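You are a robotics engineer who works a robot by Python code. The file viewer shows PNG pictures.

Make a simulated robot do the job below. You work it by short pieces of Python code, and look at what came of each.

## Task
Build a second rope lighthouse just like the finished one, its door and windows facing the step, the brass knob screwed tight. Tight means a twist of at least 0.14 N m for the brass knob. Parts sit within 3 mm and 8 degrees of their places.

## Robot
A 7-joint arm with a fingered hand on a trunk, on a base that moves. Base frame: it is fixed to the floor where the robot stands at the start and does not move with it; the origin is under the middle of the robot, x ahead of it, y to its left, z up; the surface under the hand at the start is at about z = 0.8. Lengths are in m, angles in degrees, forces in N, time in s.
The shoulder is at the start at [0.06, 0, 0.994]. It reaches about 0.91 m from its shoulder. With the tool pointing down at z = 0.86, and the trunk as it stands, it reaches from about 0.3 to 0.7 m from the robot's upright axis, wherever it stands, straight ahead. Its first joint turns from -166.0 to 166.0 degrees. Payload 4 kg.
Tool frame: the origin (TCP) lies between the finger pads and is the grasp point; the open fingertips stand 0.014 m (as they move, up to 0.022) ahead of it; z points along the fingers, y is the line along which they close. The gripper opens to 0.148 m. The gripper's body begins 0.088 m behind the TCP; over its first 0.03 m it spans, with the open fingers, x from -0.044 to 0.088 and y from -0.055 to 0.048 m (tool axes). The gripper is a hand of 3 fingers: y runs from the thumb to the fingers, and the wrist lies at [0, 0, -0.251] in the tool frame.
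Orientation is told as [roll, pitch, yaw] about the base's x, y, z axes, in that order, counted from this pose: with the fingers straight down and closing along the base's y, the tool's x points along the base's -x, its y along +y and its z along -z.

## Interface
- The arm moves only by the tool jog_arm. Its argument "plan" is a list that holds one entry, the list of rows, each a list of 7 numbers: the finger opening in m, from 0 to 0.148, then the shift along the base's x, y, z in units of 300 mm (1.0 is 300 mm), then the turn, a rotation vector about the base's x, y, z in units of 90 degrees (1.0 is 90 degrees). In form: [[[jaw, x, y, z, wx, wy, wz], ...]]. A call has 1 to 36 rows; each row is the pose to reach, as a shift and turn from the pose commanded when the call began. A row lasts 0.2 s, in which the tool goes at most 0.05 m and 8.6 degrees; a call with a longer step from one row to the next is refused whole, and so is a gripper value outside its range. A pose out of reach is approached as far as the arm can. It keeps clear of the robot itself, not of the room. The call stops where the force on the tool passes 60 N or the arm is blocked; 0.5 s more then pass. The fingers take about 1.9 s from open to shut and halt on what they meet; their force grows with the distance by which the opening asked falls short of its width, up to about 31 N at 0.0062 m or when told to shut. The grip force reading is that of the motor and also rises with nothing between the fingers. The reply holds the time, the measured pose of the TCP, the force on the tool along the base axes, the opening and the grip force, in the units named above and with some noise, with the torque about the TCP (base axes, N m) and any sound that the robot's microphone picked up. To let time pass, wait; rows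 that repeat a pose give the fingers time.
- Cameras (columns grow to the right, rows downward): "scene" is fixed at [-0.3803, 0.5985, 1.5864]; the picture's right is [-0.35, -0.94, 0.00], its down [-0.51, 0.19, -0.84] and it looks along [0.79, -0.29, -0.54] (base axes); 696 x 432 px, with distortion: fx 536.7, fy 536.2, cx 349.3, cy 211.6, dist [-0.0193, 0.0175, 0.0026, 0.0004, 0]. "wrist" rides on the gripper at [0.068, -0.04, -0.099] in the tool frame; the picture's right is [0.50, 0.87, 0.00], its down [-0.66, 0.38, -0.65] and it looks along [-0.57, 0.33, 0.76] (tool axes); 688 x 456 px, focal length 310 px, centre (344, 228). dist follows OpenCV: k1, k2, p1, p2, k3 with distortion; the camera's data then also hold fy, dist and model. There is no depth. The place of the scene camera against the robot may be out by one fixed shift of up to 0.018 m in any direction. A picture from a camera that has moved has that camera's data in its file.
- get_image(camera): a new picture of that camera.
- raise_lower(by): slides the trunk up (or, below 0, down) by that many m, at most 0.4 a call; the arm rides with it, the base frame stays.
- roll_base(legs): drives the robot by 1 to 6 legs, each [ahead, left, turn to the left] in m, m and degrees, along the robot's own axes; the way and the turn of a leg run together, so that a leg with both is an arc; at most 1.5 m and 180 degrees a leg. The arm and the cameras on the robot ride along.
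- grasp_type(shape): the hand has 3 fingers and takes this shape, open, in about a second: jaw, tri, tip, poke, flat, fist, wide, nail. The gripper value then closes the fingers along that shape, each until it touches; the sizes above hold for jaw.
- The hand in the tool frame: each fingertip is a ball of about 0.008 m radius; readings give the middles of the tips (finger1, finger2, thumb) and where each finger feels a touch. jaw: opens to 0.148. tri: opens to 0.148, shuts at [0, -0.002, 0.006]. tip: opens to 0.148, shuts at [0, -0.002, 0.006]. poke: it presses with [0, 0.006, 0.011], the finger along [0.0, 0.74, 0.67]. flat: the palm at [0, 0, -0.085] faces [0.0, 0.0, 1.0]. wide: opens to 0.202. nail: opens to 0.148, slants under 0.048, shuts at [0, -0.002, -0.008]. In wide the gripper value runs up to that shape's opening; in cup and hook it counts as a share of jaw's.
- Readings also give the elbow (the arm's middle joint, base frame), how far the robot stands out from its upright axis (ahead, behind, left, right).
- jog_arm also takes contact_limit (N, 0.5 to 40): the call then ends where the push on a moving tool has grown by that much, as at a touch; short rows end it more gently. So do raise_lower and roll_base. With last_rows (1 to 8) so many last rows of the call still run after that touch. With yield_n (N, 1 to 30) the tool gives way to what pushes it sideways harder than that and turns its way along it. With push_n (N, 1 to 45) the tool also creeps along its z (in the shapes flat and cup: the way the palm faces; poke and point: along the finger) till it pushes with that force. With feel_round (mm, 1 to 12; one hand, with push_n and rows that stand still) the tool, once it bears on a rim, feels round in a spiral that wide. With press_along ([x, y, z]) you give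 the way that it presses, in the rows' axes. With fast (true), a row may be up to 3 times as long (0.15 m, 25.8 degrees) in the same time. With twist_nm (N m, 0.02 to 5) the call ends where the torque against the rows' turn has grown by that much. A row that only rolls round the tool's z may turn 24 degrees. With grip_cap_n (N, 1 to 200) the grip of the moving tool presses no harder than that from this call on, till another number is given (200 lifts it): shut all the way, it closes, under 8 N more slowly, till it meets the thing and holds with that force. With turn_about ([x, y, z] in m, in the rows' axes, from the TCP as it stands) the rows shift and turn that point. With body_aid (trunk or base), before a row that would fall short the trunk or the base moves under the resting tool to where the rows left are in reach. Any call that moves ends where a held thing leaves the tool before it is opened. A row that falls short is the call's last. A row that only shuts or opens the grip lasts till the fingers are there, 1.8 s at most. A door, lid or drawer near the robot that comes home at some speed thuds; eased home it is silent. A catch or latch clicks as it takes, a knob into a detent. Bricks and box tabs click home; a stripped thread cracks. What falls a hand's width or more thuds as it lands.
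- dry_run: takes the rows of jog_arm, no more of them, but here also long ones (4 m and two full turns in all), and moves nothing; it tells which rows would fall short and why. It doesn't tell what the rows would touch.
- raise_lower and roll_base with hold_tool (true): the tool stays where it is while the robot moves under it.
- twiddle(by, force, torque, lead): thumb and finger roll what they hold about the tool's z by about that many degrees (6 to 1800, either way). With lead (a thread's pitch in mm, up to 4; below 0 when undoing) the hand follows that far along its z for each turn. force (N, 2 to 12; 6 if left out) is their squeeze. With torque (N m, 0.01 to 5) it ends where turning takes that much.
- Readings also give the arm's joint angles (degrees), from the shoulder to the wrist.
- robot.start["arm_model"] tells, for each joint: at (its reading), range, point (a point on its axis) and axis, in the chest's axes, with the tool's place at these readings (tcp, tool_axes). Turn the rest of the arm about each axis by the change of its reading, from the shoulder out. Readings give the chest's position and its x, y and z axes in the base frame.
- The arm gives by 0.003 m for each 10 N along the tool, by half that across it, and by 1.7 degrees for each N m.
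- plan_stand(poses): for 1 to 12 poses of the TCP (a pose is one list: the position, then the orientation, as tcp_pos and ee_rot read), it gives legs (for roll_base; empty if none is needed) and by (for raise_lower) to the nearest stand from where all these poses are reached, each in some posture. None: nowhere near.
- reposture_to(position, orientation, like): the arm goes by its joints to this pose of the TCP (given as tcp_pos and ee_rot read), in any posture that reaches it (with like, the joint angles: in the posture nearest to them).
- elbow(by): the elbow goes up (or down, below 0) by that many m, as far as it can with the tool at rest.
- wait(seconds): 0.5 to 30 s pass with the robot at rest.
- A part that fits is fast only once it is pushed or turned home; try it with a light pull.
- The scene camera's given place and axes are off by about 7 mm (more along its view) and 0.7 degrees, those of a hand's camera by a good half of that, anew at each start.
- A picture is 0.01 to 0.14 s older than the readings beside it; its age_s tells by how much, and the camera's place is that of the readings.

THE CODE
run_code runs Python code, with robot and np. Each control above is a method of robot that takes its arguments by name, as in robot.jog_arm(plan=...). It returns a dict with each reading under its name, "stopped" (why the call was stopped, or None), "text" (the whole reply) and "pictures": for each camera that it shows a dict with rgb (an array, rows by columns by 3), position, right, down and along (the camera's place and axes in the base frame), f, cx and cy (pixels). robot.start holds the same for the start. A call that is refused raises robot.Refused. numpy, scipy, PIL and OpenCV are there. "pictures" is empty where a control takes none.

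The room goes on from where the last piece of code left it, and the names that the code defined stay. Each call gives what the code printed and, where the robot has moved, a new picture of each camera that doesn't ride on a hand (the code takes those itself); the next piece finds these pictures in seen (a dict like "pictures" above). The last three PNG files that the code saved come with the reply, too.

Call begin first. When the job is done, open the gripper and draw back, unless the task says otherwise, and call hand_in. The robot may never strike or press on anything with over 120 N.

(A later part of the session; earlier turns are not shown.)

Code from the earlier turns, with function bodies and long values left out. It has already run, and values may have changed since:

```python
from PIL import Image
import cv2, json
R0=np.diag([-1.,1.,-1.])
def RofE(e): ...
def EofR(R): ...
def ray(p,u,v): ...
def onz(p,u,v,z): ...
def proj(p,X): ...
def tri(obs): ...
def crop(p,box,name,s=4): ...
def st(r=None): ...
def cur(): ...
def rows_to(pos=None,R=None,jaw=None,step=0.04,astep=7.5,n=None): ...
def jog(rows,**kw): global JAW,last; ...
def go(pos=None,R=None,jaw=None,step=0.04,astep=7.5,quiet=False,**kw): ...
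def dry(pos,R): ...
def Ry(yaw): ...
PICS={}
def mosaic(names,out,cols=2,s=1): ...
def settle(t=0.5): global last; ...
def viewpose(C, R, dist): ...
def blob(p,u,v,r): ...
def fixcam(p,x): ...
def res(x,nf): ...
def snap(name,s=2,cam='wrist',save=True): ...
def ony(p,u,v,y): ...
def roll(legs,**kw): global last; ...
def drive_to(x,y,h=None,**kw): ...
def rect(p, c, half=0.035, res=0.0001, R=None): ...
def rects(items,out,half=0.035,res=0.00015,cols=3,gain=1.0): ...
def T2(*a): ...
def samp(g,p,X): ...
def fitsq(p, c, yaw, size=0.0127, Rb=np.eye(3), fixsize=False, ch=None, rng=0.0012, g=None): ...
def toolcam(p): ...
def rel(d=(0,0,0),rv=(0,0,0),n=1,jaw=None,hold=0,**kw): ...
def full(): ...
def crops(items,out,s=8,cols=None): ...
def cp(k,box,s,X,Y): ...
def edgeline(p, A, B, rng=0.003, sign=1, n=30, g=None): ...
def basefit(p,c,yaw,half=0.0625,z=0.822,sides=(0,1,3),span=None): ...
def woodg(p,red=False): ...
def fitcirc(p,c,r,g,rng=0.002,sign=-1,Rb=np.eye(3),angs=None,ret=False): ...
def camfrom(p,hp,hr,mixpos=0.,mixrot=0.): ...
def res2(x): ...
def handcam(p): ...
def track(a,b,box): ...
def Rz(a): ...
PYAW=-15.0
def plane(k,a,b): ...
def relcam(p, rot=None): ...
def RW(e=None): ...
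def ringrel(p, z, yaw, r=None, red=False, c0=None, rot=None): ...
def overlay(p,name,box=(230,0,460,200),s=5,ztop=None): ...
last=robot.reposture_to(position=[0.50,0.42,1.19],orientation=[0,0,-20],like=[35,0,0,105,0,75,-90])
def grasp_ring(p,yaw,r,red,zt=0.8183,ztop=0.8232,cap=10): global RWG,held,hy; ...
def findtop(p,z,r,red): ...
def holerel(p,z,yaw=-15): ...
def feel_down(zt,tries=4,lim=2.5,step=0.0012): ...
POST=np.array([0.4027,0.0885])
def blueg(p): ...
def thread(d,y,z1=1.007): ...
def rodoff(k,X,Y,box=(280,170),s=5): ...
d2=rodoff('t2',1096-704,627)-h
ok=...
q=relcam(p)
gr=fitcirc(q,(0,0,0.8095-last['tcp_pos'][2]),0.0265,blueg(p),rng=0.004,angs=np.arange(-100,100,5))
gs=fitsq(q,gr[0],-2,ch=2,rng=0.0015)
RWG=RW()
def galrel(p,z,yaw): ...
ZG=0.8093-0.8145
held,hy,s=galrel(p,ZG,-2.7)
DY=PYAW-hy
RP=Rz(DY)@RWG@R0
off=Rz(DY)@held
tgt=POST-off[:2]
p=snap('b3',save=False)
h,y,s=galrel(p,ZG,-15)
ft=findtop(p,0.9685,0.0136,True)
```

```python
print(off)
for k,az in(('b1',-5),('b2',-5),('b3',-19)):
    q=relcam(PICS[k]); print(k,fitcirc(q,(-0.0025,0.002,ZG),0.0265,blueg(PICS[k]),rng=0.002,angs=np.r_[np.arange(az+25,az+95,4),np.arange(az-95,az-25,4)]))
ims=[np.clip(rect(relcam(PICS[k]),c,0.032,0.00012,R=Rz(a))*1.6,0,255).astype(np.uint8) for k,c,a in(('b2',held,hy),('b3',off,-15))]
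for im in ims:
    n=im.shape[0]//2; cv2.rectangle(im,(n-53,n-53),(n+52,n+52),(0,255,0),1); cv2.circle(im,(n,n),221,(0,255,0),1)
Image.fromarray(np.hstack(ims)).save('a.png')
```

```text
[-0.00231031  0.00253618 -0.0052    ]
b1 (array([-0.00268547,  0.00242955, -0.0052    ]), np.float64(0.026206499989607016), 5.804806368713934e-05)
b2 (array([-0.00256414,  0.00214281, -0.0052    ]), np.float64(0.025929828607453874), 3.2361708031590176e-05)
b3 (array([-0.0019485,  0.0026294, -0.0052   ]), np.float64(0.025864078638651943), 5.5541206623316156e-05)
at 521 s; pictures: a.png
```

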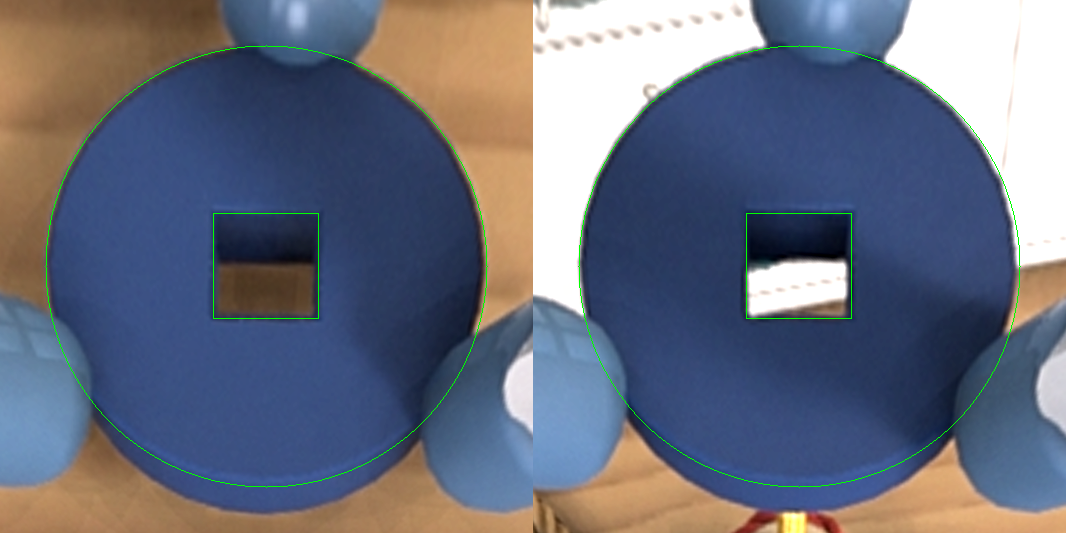

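```python
ZG=-0.0062; q=relcam(p); h=onz(q,*proj(q,off+[0,0.0001,0])[0],ZG); print(h)
thread(ft[0]-h,-15,z1=1.0)
crops([('t1',(280,150,420,330))],'a.png',6)
```

```text
[-0.00160864  0.00243476 -0.0062    ]
t 521.8 pos [0.4029, 0.0867, 1.0639] rot [0.3, 0.0, -49.3] F [-0.4, -0.1, 0.9] T [-0.03, 0.02, 0.04] open 0.0493 gf 4.0 stop None
t 525.5 pos [0.4023, 0.0887, 1.0008] rot [0.3, -0.1, -49.3] F [0.2, 0.4, -0.3] T [0.01, 0.0, 0.02] open 0.0501 gf 4.4 stop None
at 526 s; pictures: scene, a.png
```

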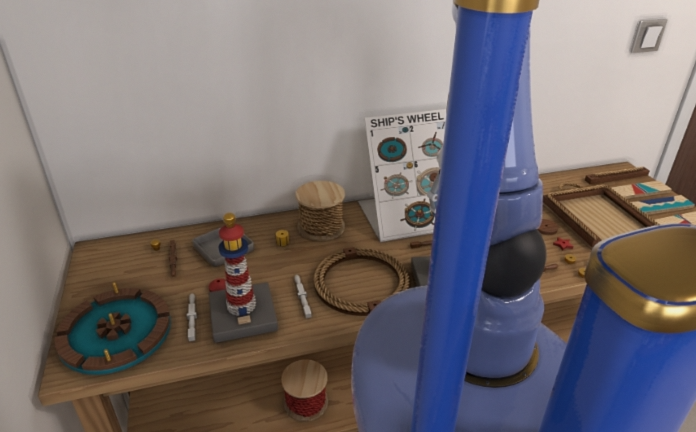

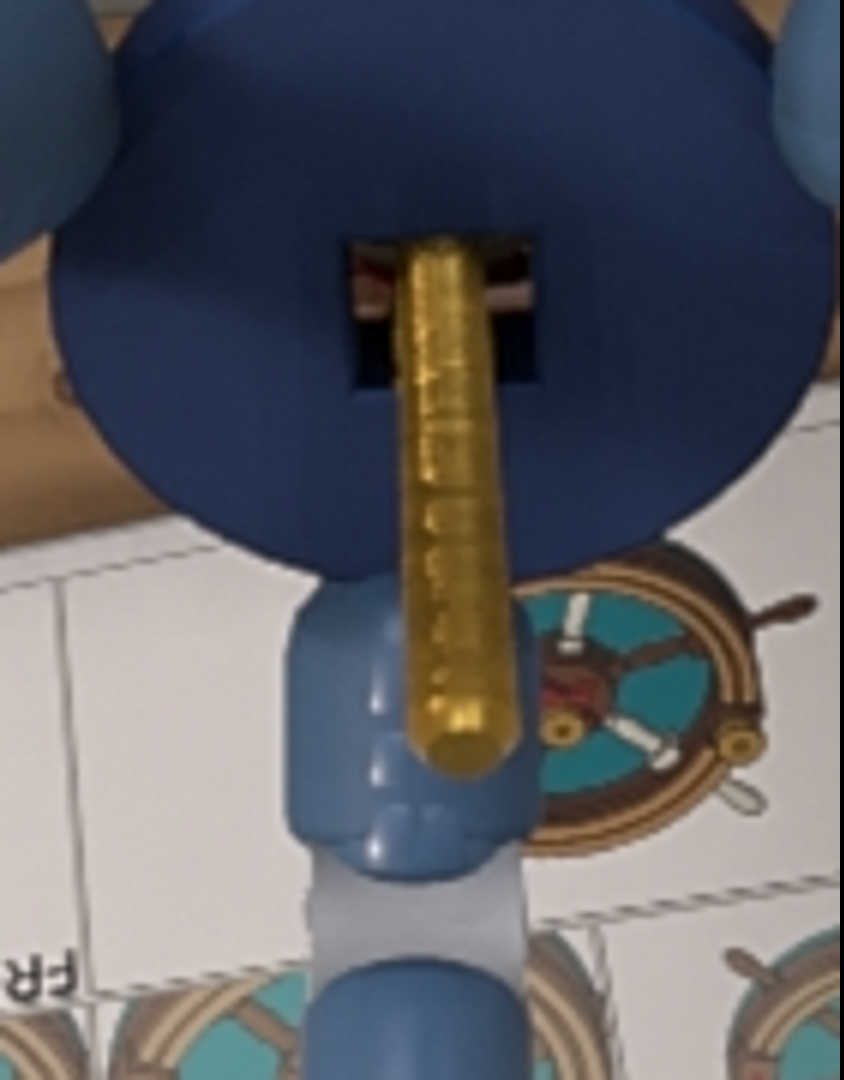

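```python
d2=rodoff('t1',465,755,box=(280,150),s=6)-h; print(d2)
ok=feel_down(0.979,lim=2.0,tries=2,step=0.001); print(ok); st(); full()
p=snap('t2',save=False); crops([('t2',(280,150,420,330))],'a.png',6)
```

```text
[ 0.00152777 -0.00045758  0.0374    ]
[0.4037, 0.0873, 0.9902] [-2.11  0.91 -0.2 ] True
[0.4027, 0.0877, 0.9904] [-0.7   0.07  0.58] True
False
t 531.5 pos [0.4037, 0.0884, 0.9903] rot [0.3, -0.1, -49.3] F [0.5, -1.1, -0.6] T [0.0, 0.0, -0.01] open 0.0492 gf 3.9 stop None
{'fingertips': [[0.0298, 0.0166, 0.0045], [-0.0243, 0.0139, 0.0047], [0.0005, -0.0311, 0.006]], 'touch': [[0.0233, 0.0139, 0.006], [-0.0235, 0.0155, 0.0123], [-0.0004, -0.0248, 0.0065]], 'joint angles': [-7.4, 15.1, -32.9, 127.3, 13.0, 40.5, -75.2], 'elbow': [0.2001, 0.2139, 1.4659], "joints allow a turn about the tool's z of": [300.0, -110.0]}
at 532 s; pictures: scene, a.png
```

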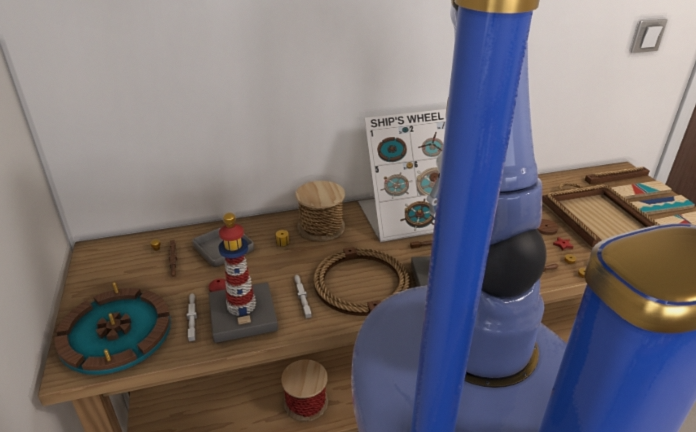

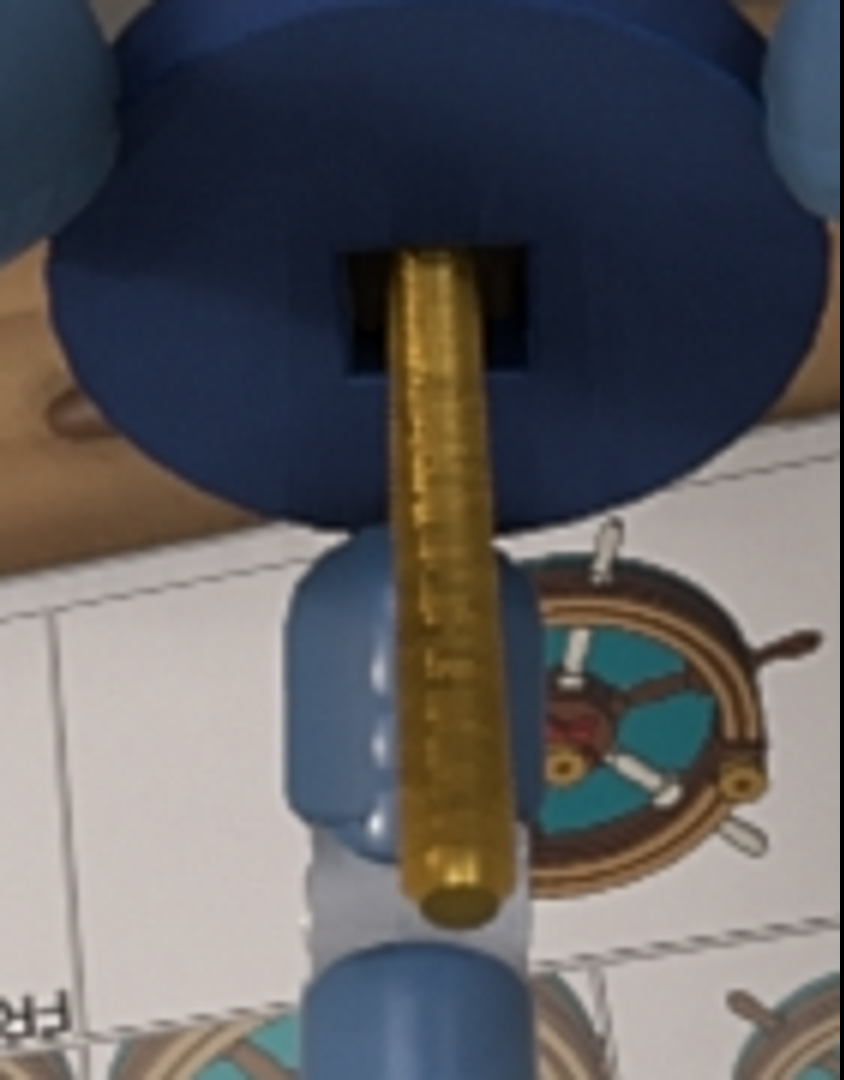

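```python
rel((-0.0005,0.0002,0),n=1,hold=1); st(); full()
rel(jaw=0.066,hold=3); st(); print(last.get('heard')); settle(); p=snap('b4')
```

```text
t 532.0 pos [0.4037, 0.0884, 0.9903] rot [0.3, -0.1, -49.3] F [-0.1, -0.8, -0.7] T [-0.01, -0.02, 0.03] open 0.0492 gf 4.3 stop None
{'fingertips': [[0.0298, 0.0166, 0.0045], [-0.0243, 0.0139, 0.0047], [0.0005, -0.0311, 0.006]], 'touch': [[0.0223, 0.0147, 0.0057], [-0.0231, 0.0143, 0.0127], [0.0, -0.0247, 0.0068]], 'joint angles': [-7.4, 15.1, -32.9, 127.3, 13.0, 40.5, -75.2], 'elbow': [0.2001, 0.2139, 1.4659], "joints allow a turn about the tool's z of": [300.0, -110.0]}
t 533.8 pos [0.4036, 0.0886, 0.9903] rot [0.3, -0.1, -49.3] F [0.4, -0.3, 0.7] T [0.0, -0.01, -0.02] open 0.0663 gf 0.0 stop None
None
at 534 s; pictures: scene, b4.png
```

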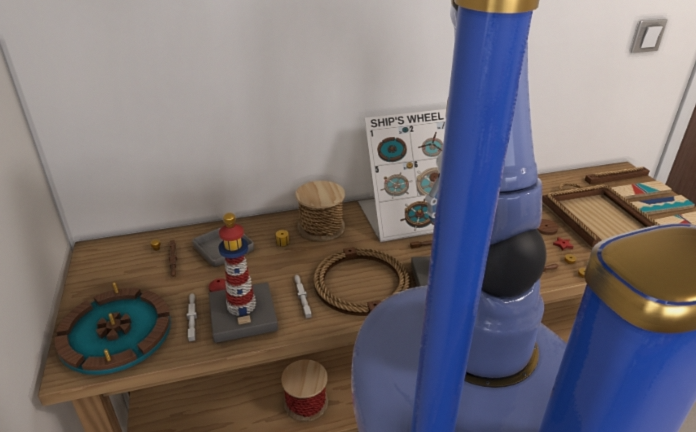

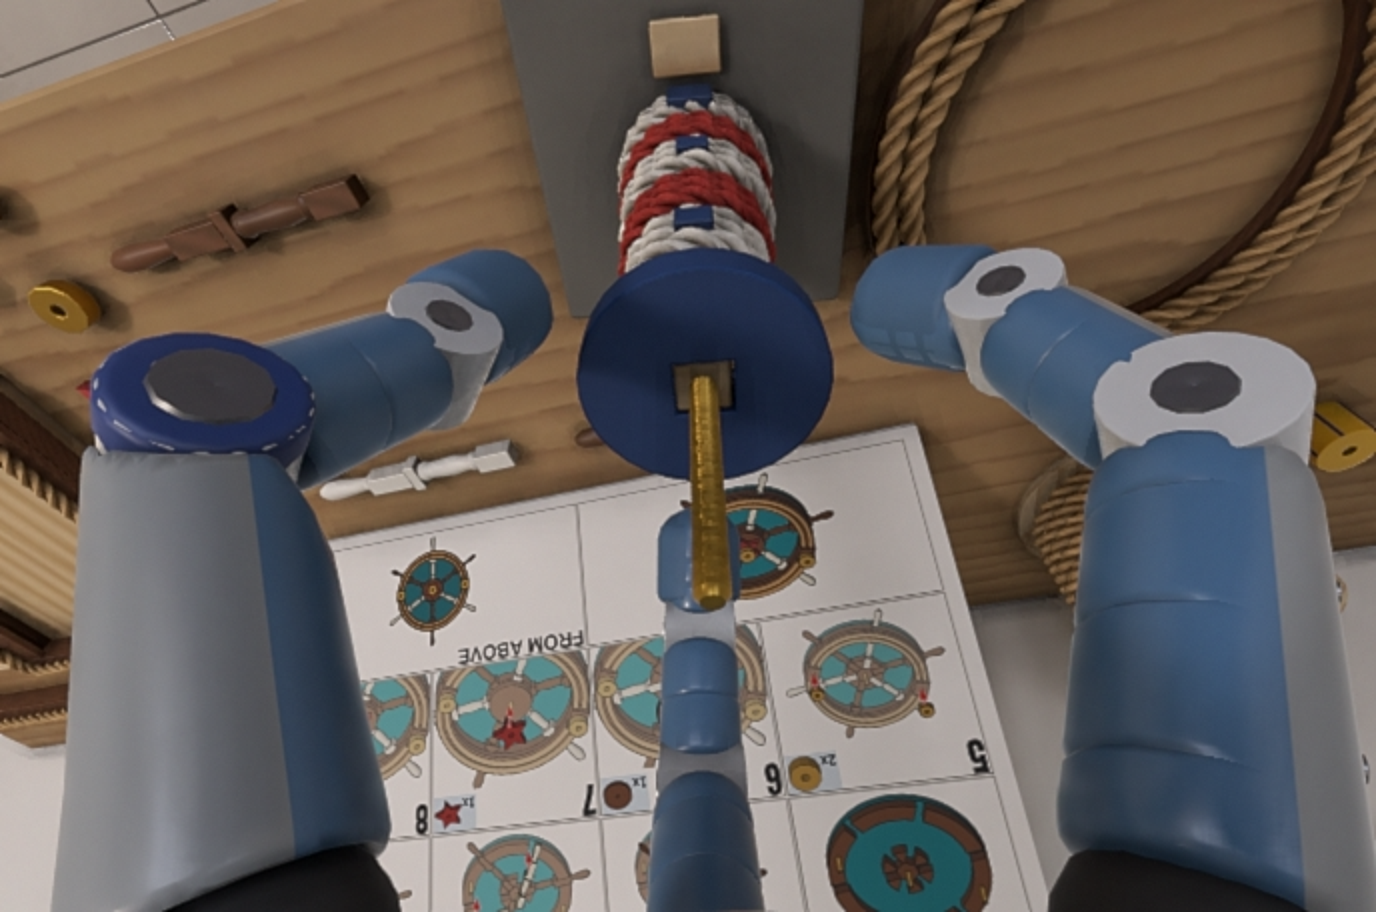

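```python
crop(p,(280,115,425,250),'b.png',6)
rel((0,0,0.11),n=5); st()
go([0.55,0.36,1.10],Ry(-30),jaw=0.10)
go([0.60,0.36,1.0],Ry(-30)); settle(); p=snap('d0'); full()
print(T2(('f2',514,660),('p0',995,612),('h2',888,788)))
```

```text
t 535.8 pos [0.4008, 0.0871, 1.1012] rot [0.3, -0.1, -49.3] F [0.6, -0.1, 0.1] T [-0.02, 0.04, 0.02] open 0.0664 gf 0.1 stop None
t 537.8 pos [0.5502, 0.3602, 1.1014] rot [-0.1, 0.4, -30.2] F [0.2, -0.2, -0.4] T [0.03, -0.02, -0.02] open 0.0973 gf 0.1 stop None
t 538.9 pos [0.6018, 0.3593, 0.9991] rot [-0.1, 0.1, -30.3] F [0.2, 0.3, 0.9] T [0.0, -0.02, -0.04] open 0.0973 gf 0.1 stop None
{'mean force': [0.4, 0.05, -0.05], 'fingertips': [[0.0495, 0.0291, 0.0062], [-0.0502, 0.0293, 0.0064], [-0.0005, -0.0588, 0.0055]], 'joint angles': [-25.2, 40.4, -15.6, 81.3, 11.6, 59.8, -52.3], 'elbow': [0.3086, 0.3125, 1.3813]}
(array([0.69573621, 0.2804753 , 0.89463905]), [array([0.9, 0.6]), array([-1.5,  0.4]), array([-1.6, -0.4])])
at 539 s; pictures: scene, b.png, d0.png
```

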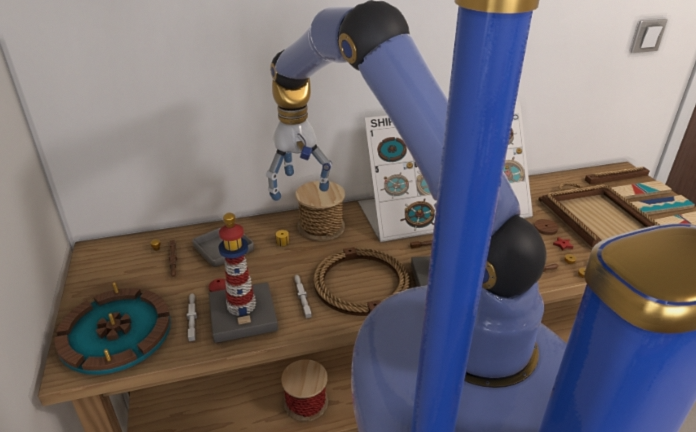

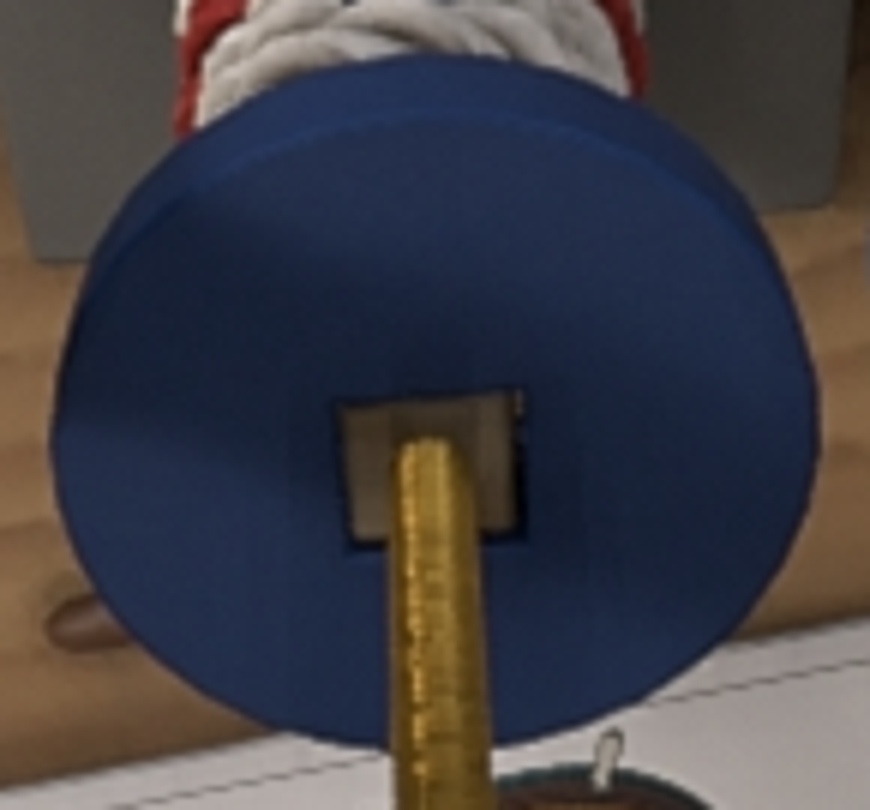

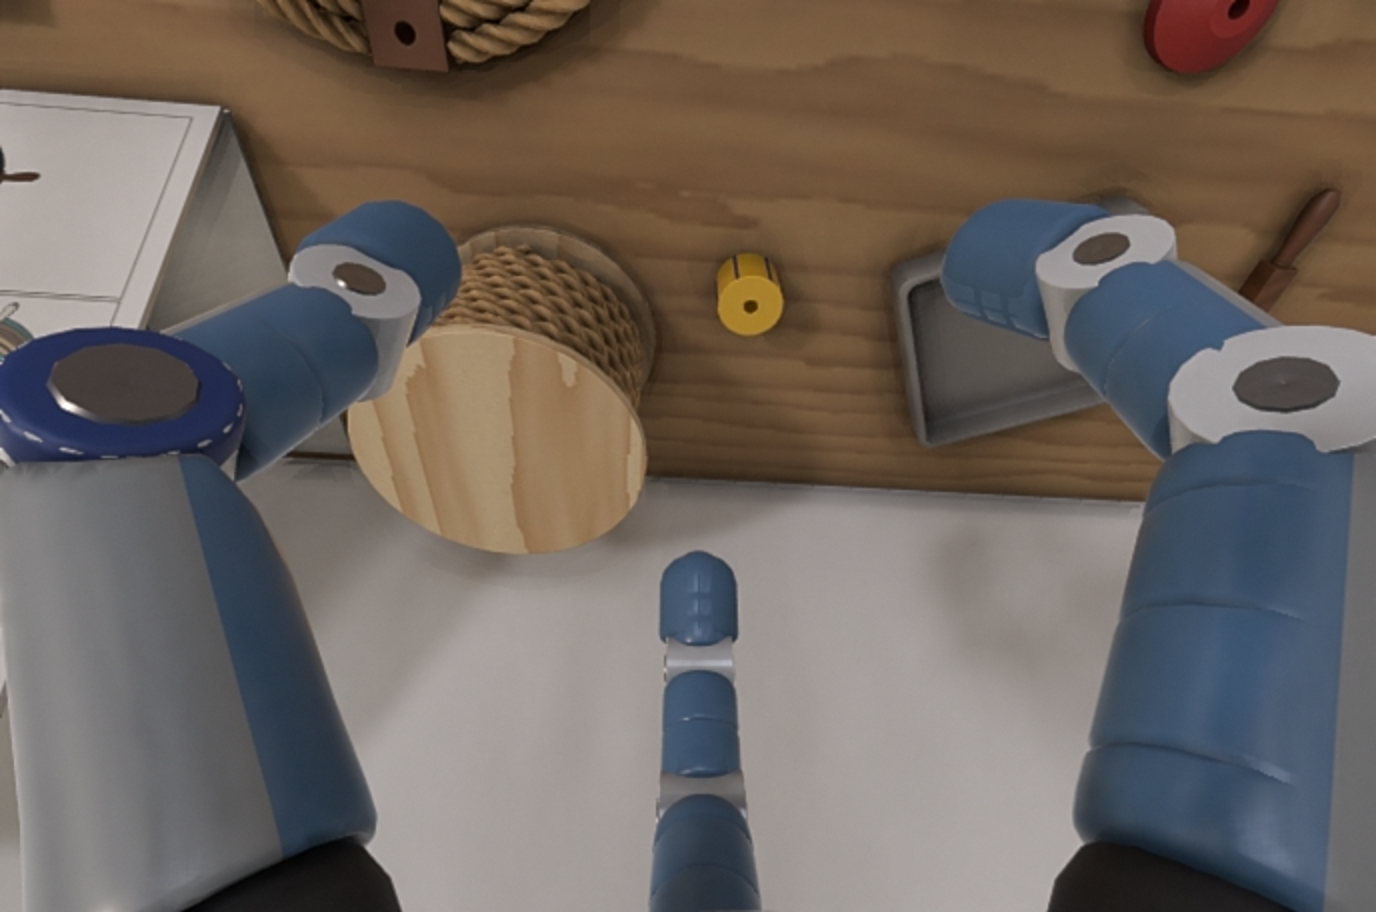

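```python
print('spool edge',[onz(p,u/2,v/2,0.896).round(3) for u,v in[(647,455),(348,425),(520,553),(450,330)]])
LC=onz(p,750/2,305/2,0.8245); print(LC)
go([LC[0]-0.005,LC[1]+0.003,0.93],Ry(-44),jaw=0.046)
go([LC[0],LC[1],0.865],Ry(-44),step=0.006,contact_limit=3); settle(); p=snap('d1'); full()
```

```text
spool edge [array([0.696, 0.339, 0.896]), array([0.679, 0.219, 0.896]), array([0.758, 0.274, 0.896]), array([0.636, 0.271, 0.896])]
[0.66432513 0.38576516 0.8245    ]
t 540.5 pos [0.6579, 0.3912, 0.9301] rot [0.1, -0.2, -43.5] F [0.0, 0.3, -0.4] T [0.0, -0.01, 0.01] open 0.0536 gf 4.3 stop None
t 543.6 pos [0.6649, 0.3866, 0.8654] rot [0.0, -0.1, -44.0] F [-0.2, 0.9, -0.6] T [-0.01, 0.0, -0.02] open 0.0449 gf 0.0 stop None
{'mean force': [0.14, 0.09, -0.05], 'fingertips': [[0.0274, 0.0148, 0.0064], [-0.0268, 0.0157, 0.0056], [-0.0001, -0.0314, 0.0061]], 'joint angles': [-23.1, 64.4, -14.9, 60.1, 15.9, 57.2, -38.0], 'elbow': [0.3741, 0.3347, 1.2608]}
at 544 s; pictures: scene, d1.png
```

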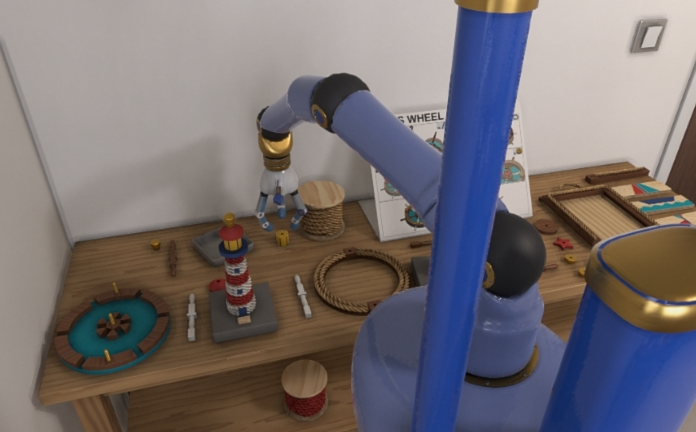

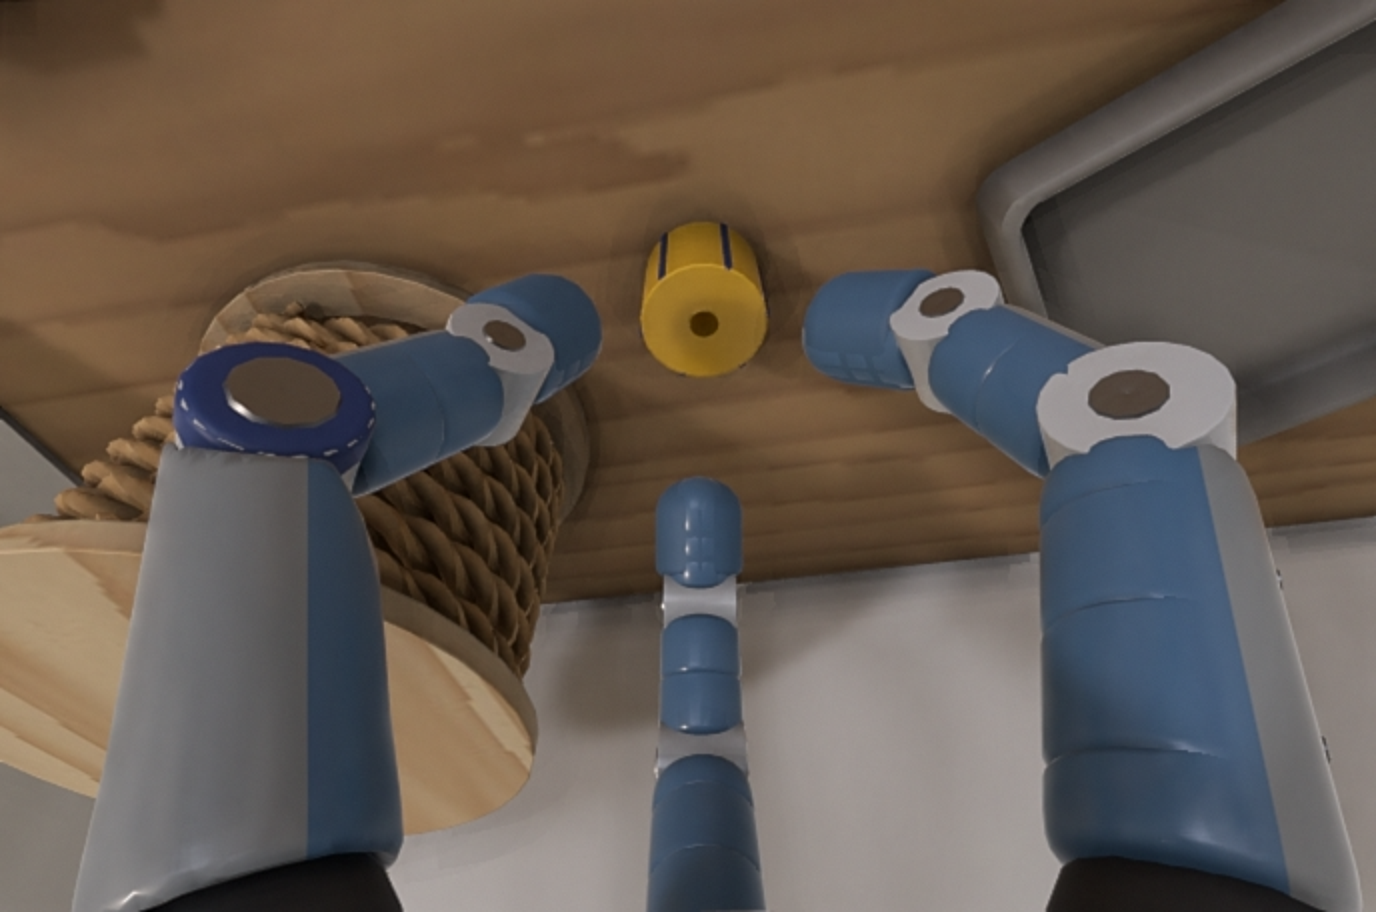

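```python
def yelg(p):
    rgb=p['rgb'].astype(float); return (rgb[...,1]-rgb[...,2])/(rgb.sum(2)+1)*255
def holefit(q,c,r=0.0035):
    g=q['rgb'].astype(float)[...,0]; c,r,e=fitcirc(q,c,r,g,rng=0.002,sign=1); return fitcirc(q,c,r,g,rng=0.0012,sign=1)
q=relcam(p); tz=last['tcp_pos'][2]
print('foot front',onz(q,702/2-.25,222.5/2-.25,0.8-tz))
for z in(0.824,0.826,0.828):
    c=holefit(q,onz(q,704/2,323/2,z-tz)); cc=fitcirc(q,c[0],0.015,yelg(q),angs=np.arange(-110,85,5)); print(z,c,cc,'front',cc[0][:2]+cc[1]*np.array([np.cos(np.radians(166)),np.sin(np.radians(166))]))
c=holefit(q,onz(q,704/2,323/2,0.826-tz))[0]
for u,v in[(661,277),(729,269)]: d=onz(q,u/2,v/2,0.825-tz)-c; print('stripe',np.degrees(np.arctan2(d[1],d[0])),np.hypot(d[0],d[1]))
rel((c[0],c[1],0.8215-tz),n=14,contact_limit=2.5); settle(); st(); assert last['tcp_pos'][2]<0.825
snap('d2',save=False)
rel(jaw=0.0,n=1,hold=2,grip_cap_n=8); st(); full(); RWG=RW(); snap('d3',save=False); ZL=0.826-last['tcp_pos'][2]
rel((-0.002,0.005,0.03),n=4,hold=1); st(); full(); p=snap('d4')
for k in('d2','d3','d4'):
    q=relcam(PICS[k],RWG); c=holefit(q,(0,0,ZL)); print(k,c,fitcirc(q,c[0],0.015,yelg(q),angs=np.arange(-110,85,5)))
```

```text
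foot front [-0.01575848  0.00565422 -0.0656    ]
0.824 (array([-0.00015018,  0.00187551, -0.0416    ]), np.float64(0.0035028857976820596), 4.33678629439509e-05) (array([-0.0008109 ,  0.00213569, -0.0416    ]), np.float64(0.01626004042869392), 0.00022885053086200556) front [-0.01658795  0.00606935]
0.826 (array([-0.00123096,  0.00208762, -0.0396    ]), np.float64(0.003451690204251437), 4.246188453445798e-05) (array([-0.00186982,  0.00234526, -0.0396    ]), np.float64(0.016013828311848152), 0.00022678020254159097) front [-0.01740797  0.00621936]
0.828 (array([-0.00231156,  0.00229968, -0.0376    ]), np.float64(0.003400587664471415), 4.183913499014769e-05) (array([-0.00292606,  0.00255558, -0.0376    ]), np.float64(0.015764299948444013), 0.0002265336574305687) front [-0.01822209  0.00636931]
stripe -153.29080396158244 0.015151786963054944
stripe 142.4967925346669 0.014571461563740314
t 547.9 pos [0.6645, 0.3872, 0.8204] rot [0.0, -0.1, -44.0] F [0.5, -0.4, -0.4] T [0.0, 0.02, -0.01] open 0.0449 gf 0.0 stop None
t 549.6 pos [0.6645, 0.3872, 0.8203] rot [0.0, -0.1, -44.0] F [-0.2, -0.9, 1.4] T [-0.01, -0.04, -0.03] open 0.0248 gf 6.1 stop None
{'mean force': [0.04, 0.0, -0.09], 'fingertips': [[0.0191, 0.0106, 0.0056], [-0.0182, 0.0099, 0.0056], [0.0, -0.0188, 0.0064]], 'touch': [[0.0153, 0.0084, 0.0066], [-0.0131, 0.0078, 0.0051], [0.0005, -0.0129, 0.006]], 'joint angles': [-23.5, 69.3, -15.4, 58.6, 17.8, 54.1, -38.5], 'elbow': [0.387, 0.3392, 1.231], "joints allow a turn about the tool's z of": [230.0, -160.0]}
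t 550.8 pos [0.6604, 0.3925, 0.8518] rot [0.1, -0.1, -44.0] F [0.0, 0.2, -0.7] T [-0.01, -0.01, -0.01] open 0.0249 gf 5.6 stop None
{'fingertips': [[0.0204, 0.0108, 0.0066], [-0.0182, 0.0099, 0.0056], [0.0, -0.0188, 0.0064]], 'touch': [[0.0144, 0.0077, 0.0059], [-0.0134, 0.0081, 0.0062], [-0.0007, -0.0134, 0.0057]], 'joint angles': [-24.2, 65.7, -15.6, 60.1, 17.2, 56.1, -37.8], 'elbow': [0.3779, 0.3422, 1.252], "joints allow a turn about the tool's z of": [230.0, -160.0]}
d2 (array([-0.00164075,  0.00034768,  0.0057    ]), np.float64(0.003382647685350669), 3.095068070761447e-05) (array([-0.00183055,  0.00054762,  0.0057    ]), np.float64(0.015220220668711955), 0.00027561286560408613)
d3 (array([0.0006367 , 0.00075541, 0.0057    ]), np.float64(0.0061706935073331595), 0.0002722225635946188) (array([-0.00189162,  0.00280841,  0.0057    ]), np.float64(0.015119822491631813), 0.00017343226549699679)
d4 (array([0.00076897, 0.00197194, 0.0057    ]), np.float64(0.005622807898717172), 0.00025132121703183634) (array([-0.00198659,  0.00287127,  0.0057    ]), np.float64(0.015142591665003856), 0.00012026178300009176)
at 551 s; pictures: scene, d4.png
```

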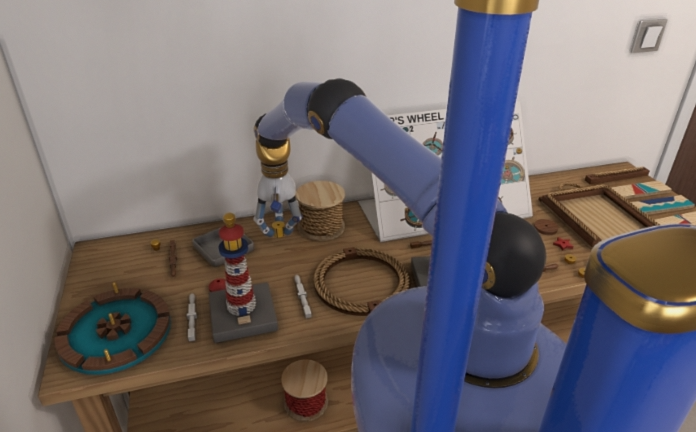

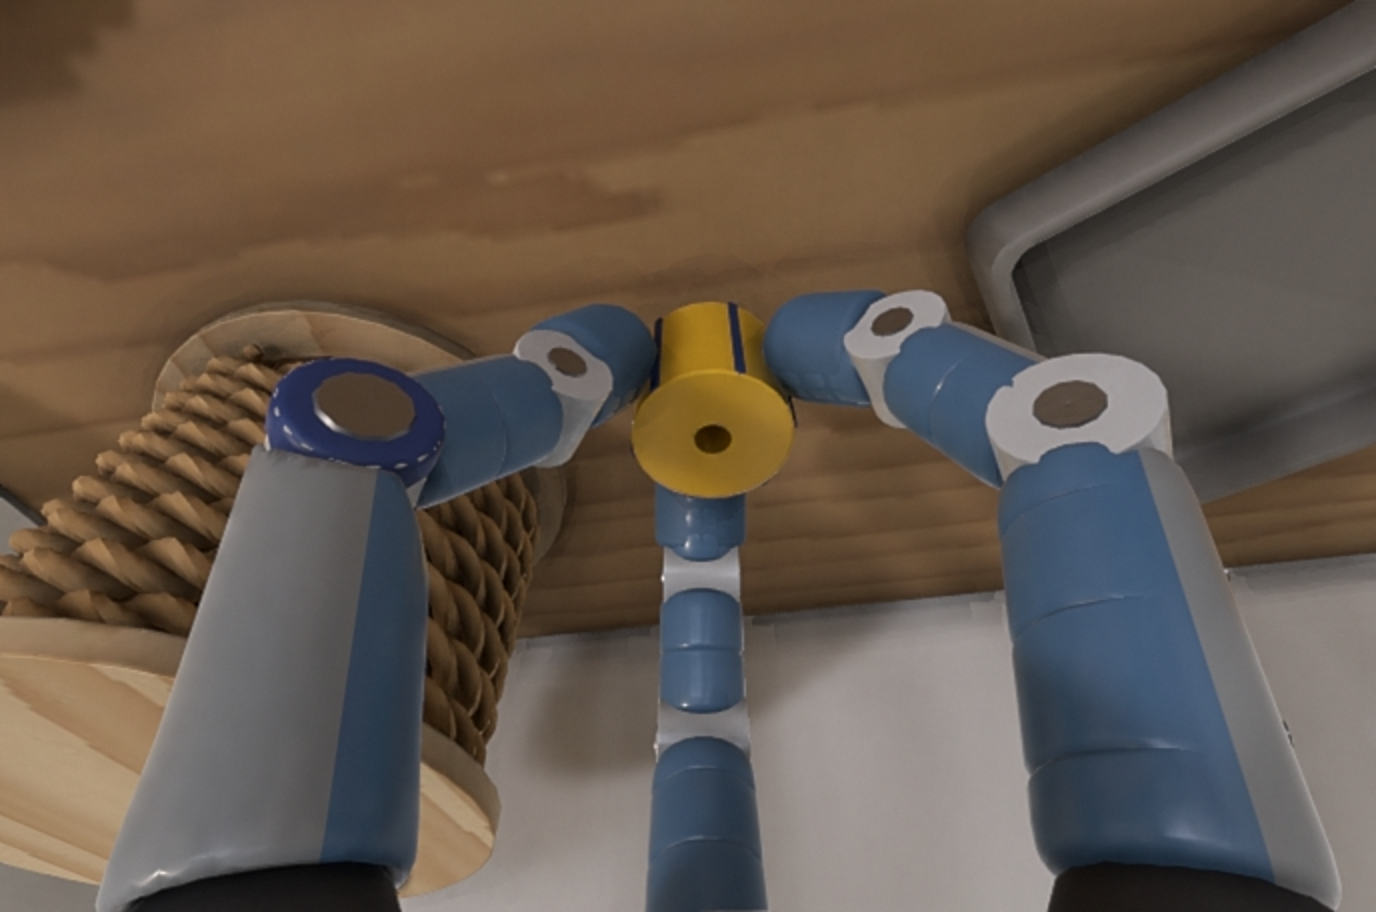

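```python
q=relcam(p,RWG); az=np.degrees(np.arctan2(q['along'][1],q['along'][0])); ua=np.array([np.cos(np.radians(az)),np.sin(np.radians(az)),0])
ZB=-0.0211
top=holefit(q,onz(q,712/2,438/2,0.004)); print('top',top)
bot=fitcirc(q,top[0]*[1,1,0]+[0,0,ZB],0.015,yelg(q),angs=np.arange(az+150,az+211,3)); print('bot',bot, 'front',onz(q,*proj(q,bot[0]-ua*bot[1])[0],ZB)+0.015*ua)
for z in(0.003,0.004,0.005): print(z,onz(q,*proj(q,top[0])[0],z))
for u,v in[(655,388),(741,373)]:
    d=onz(q,u/2-.25,v/2-.25,0.003)-top[0]; print('stripe',np.degrees(np.arctan2(d[1],d[0]))%60,np.hypot(d[0],d[1]))
DY=-10; RP=Rz(DY)@RWG@R0; held=top[0]; off=Rz(DY)@held; POST=np.array([0.4022,0.0892]); tgt=POST-off[:2]
go([0.63,0.40,0.95],RWG@R0,step=0.025)
go([0.55,0.33,1.11],RWG@R0)
go([*tgt,1.11],RP)
go([*tgt,1.09],RP); settle(); st(); full(); p=snap('e0',save=False); overlay(p,'a.png',box=(260,40,440,260),s=5)
```

```text
top (array([-0.0005848,  0.0027043,  0.004    ]), np.float64(0.003503065859006057), 3.232095289382109e-05)
bot (array([-0.00121059,  0.00267261, -0.0211    ]), np.float64(0.01492058419657121), 5.915073835282164e-05) front [-0.00113354  0.00265337 -0.0211    ]
0.003 [0.00022079 0.00255445 0.003     ]
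0.004 [-0.0005848  0.0027043  0.004    ]
0.005 [-0.00139039  0.00285415  0.005     ]
stripe 29.47695439674041 0.015271690920495035
stripe 27.396175545560254 0.014982064103012893
t 552.3 pos [0.6317, 0.4016, 0.9489] rot [0.1, 0.3, -44.6] F [-0.9, 0.3, 0.2] T [0.02, 0.0, 0.0] open 0.0249 gf 5.7 stop None
t 553.8 pos [0.5508, 0.3289, 1.1096] rot [-0.1, -0.1, -43.6] F [0.0, 0.2, -0.1] T [0.02, -0.02, -0.03] open 0.0249 gf 8.2 stop None
t 555.9 pos [0.401, 0.0861, 1.1101] rot [-0.1, -0.1, -54.0] F [0.2, 0.1, 0.0] T [-0.01, 0.01, 0.0] open 0.0243 gf 5.3 stop None
t 556.5 pos [0.4023, 0.086, 1.0889] rot [-0.2, -0.1, -53.9] F [0.1, 0.4, -0.7] T [0.0, -0.04, -0.01] open 0.0244 gf 5.8 stop None
t 557.0 pos [0.4012, 0.087, 1.0885] rot [-0.1, -0.2, -53.9] F [-0.3, -0.5, -0.3] T [0.01, -0.03, 0.03] open 0.0256 gf 6.0 stop None
{'mean force': [-0.19, -0.01, -0.59], 'fingertips': [[0.0192, 0.0111, 0.0049], [-0.0182, 0.0099, 0.0056], [0.0, -0.0188, 0.0064]], 'touch': [[0.0137, 0.0085, 0.005], [-0.013, 0.0076, 0.0055], [-0.0003, -0.013, 0.0065]], 'joint angles': [-11.1, 3.4, -34.3, 119.3, 1.9, 57.8, -60.0], 'elbow': [0.1346, 0.2037, 1.4835]}
at 557 s; pictures: scene, a.png
```

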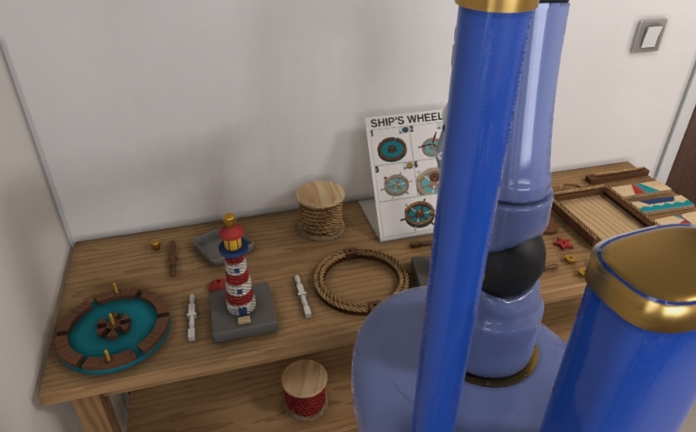

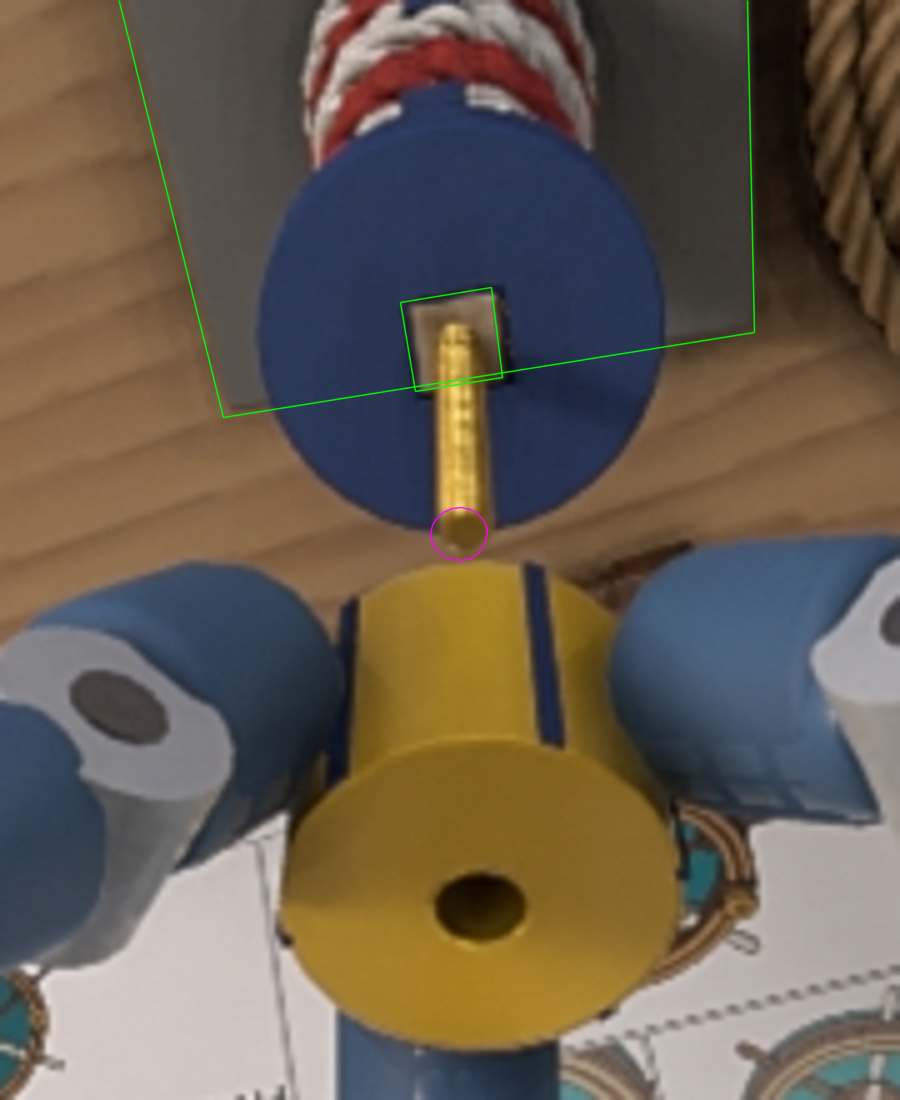

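```python
ZGT=0.9765
def azof(q): return np.degrees(np.arctan2(q['along'][1],q['along'][0]))
def galc(p,angs=None):
    q=relcam(p); T=np.array(p['state']['tcp_pos']); az=azof(q)
    angs=np.r_[np.arange(az+20,az+100,4),np.arange(az-100,az-20,4)] if angs is None else az+np.array(angs)
    c,r,e=fitcirc(q,np.array([*POST,ZGT])-T,0.0265,blueg(q),rng=0.004,angs=angs); return fitcirc(q,c,r,blueg(q),angs=angs)
def lantb(p):
    q=relcam(p); az=azof(q); top=holefit(q,onz(q,712/2,440/2,0.0047))[0]
    return top,fitcirc(q,top*[1,1,0]+[0,0,ZB],0.015,yelg(q),angs=np.arange(az+150,az+211,3))
tip=rodoff('e0',464,531,box=(260,40),s=5); gc=galc(p); lt,lb=lantb(p); print(tip,gc,lt,lb)
d=tip-lt
rel((d[0],d[1],-0.028),rv=(0,0,-3.4),n=7,hold=1); settle(); st(); p=snap('e1',save=False)
overlay(p,'a.png',box=(260,40,440,260),s=5)
gc1=galc(p,angs=np.r_[np.arange(62,100,3),np.arange(-100,-62,3)]); lt1,lb1=lantb(p); print(gc1,lt1,lb1)
```

```text
[-0.00065248  0.0028554  -0.0565    ] (array([-0.00015187,  0.0033833 , -0.112     ]), np.float64(0.026717485841640222), 6.436183948960467e-05) [0.00013496 0.00252602 0.0047    ] (array([ 0.00260601,  0.00218928, -0.0211    ]), np.float64(0.017474990778199813), 8.496872367068772e-05)
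t 559.3 pos [0.4016, 0.0864, 1.0633] rot [-0.2, -0.5, -57.4] F [-0.1, -0.9, -0.3] T [-0.01, 0.02, -0.01] open 0.0249 gf 5.0 stop None
(array([ 0.00060009,  0.00286512, -0.0868    ]), np.float64(0.027017941717369657), 3.404047177362291e-05) [-0.00031244  0.00263723  0.0047    ] (array([-7.18592633e-05,  2.54284331e-03, -2.11000000e-02]), np.float64(0.015579555789541974), 8.503538902639142e-05)
at 559 s; pictures: scene, a.png
```

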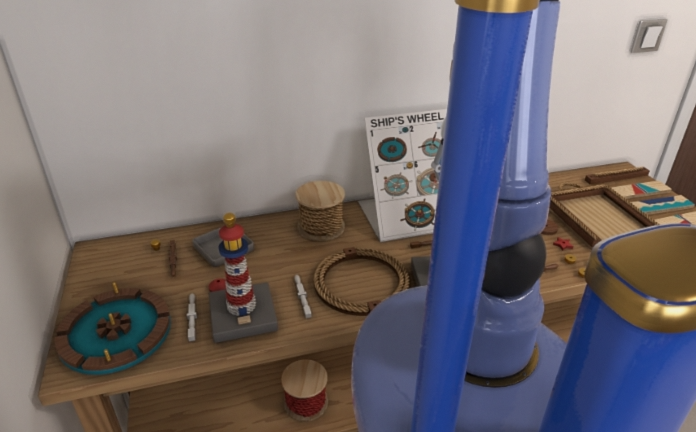

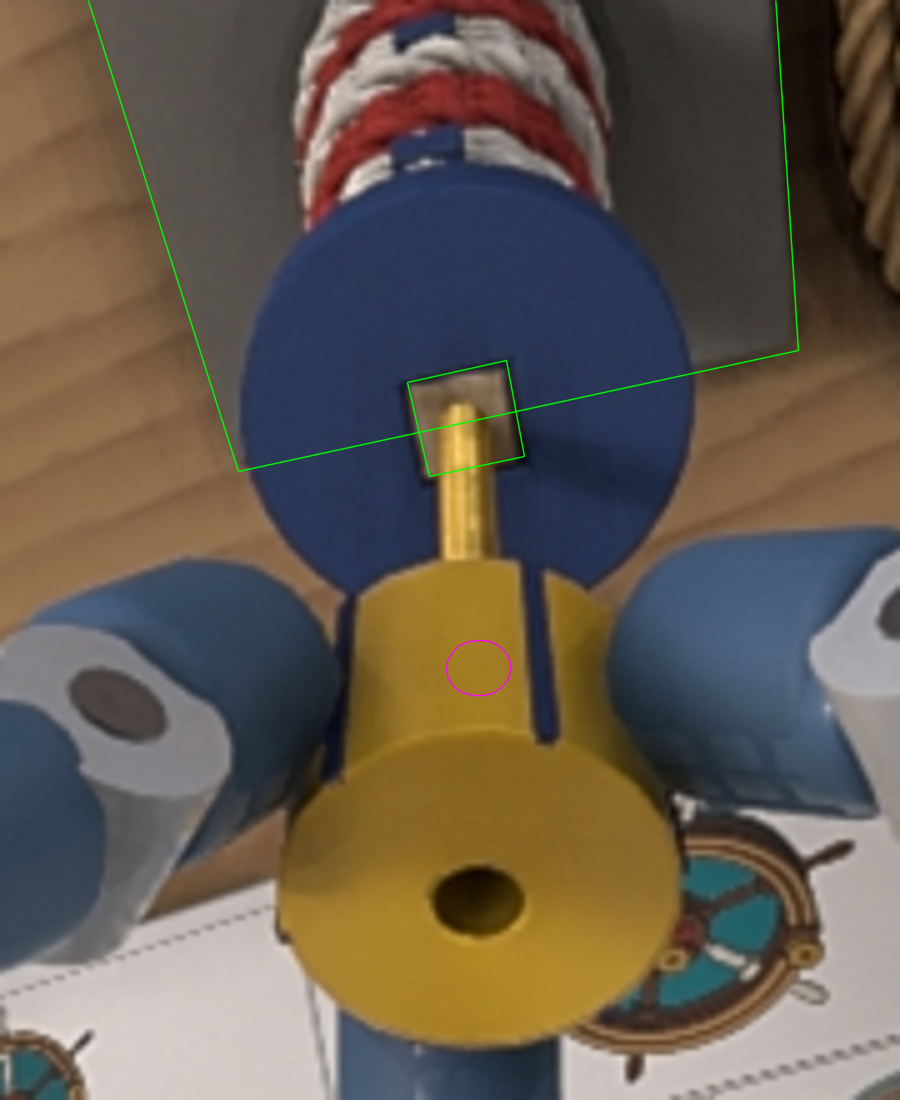

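```python
ok=feel_down(1.04,lim=2.0,tries=3,step=0.001); print(ok); st()
if ok:
    ok=feel_down(0.994,lim=2.5,tries=3,step=0.0015); print(ok); st()
p=snap('e2',save=False); crop(p,(260,100,440,320),'a.png',5); full()
```

```text
[0.4023, 0.0871, 1.0397] [ 0.16 -0.04 -0.43] False
True
t 564.7 pos [0.4023, 0.0871, 1.0397] rot [-0.2, -0.5, -57.4] F [0.0, -0.1, 0.1] T [-0.02, 0.0, -0.03] open 0.0251 gf 5.6 stop None
[0.4025, 0.0867, 1.0] [ 0.12 -0.22  0.33] True
False
t 571.4 pos [0.4025, 0.0867, 1.0] rot [-0.2, -0.5, -57.4] F [-0.3, -0.5, -0.2] T [0.01, 0.06, -0.02] open 0.0254 gf 7.4 stop None
{'mean force': [0.12, -0.22, 0.33], 'fingertips': [[0.0195, 0.0112, 0.0057], [-0.0182, 0.0099, 0.0056], [0.0, -0.0188, 0.0064]], 'touch': [[0.014, 0.0086, 0.005], [-0.013, 0.0078, 0.0063], [0.0001, -0.0129, 0.0057]], 'joint angles': [-10.1, 14.1, -35.4, 127.0, 11.8, 41.7, -65.8], 'elbow': [0.1939, 0.2131, 1.4694]}
at 571 s; pictures: scene, a.png
```

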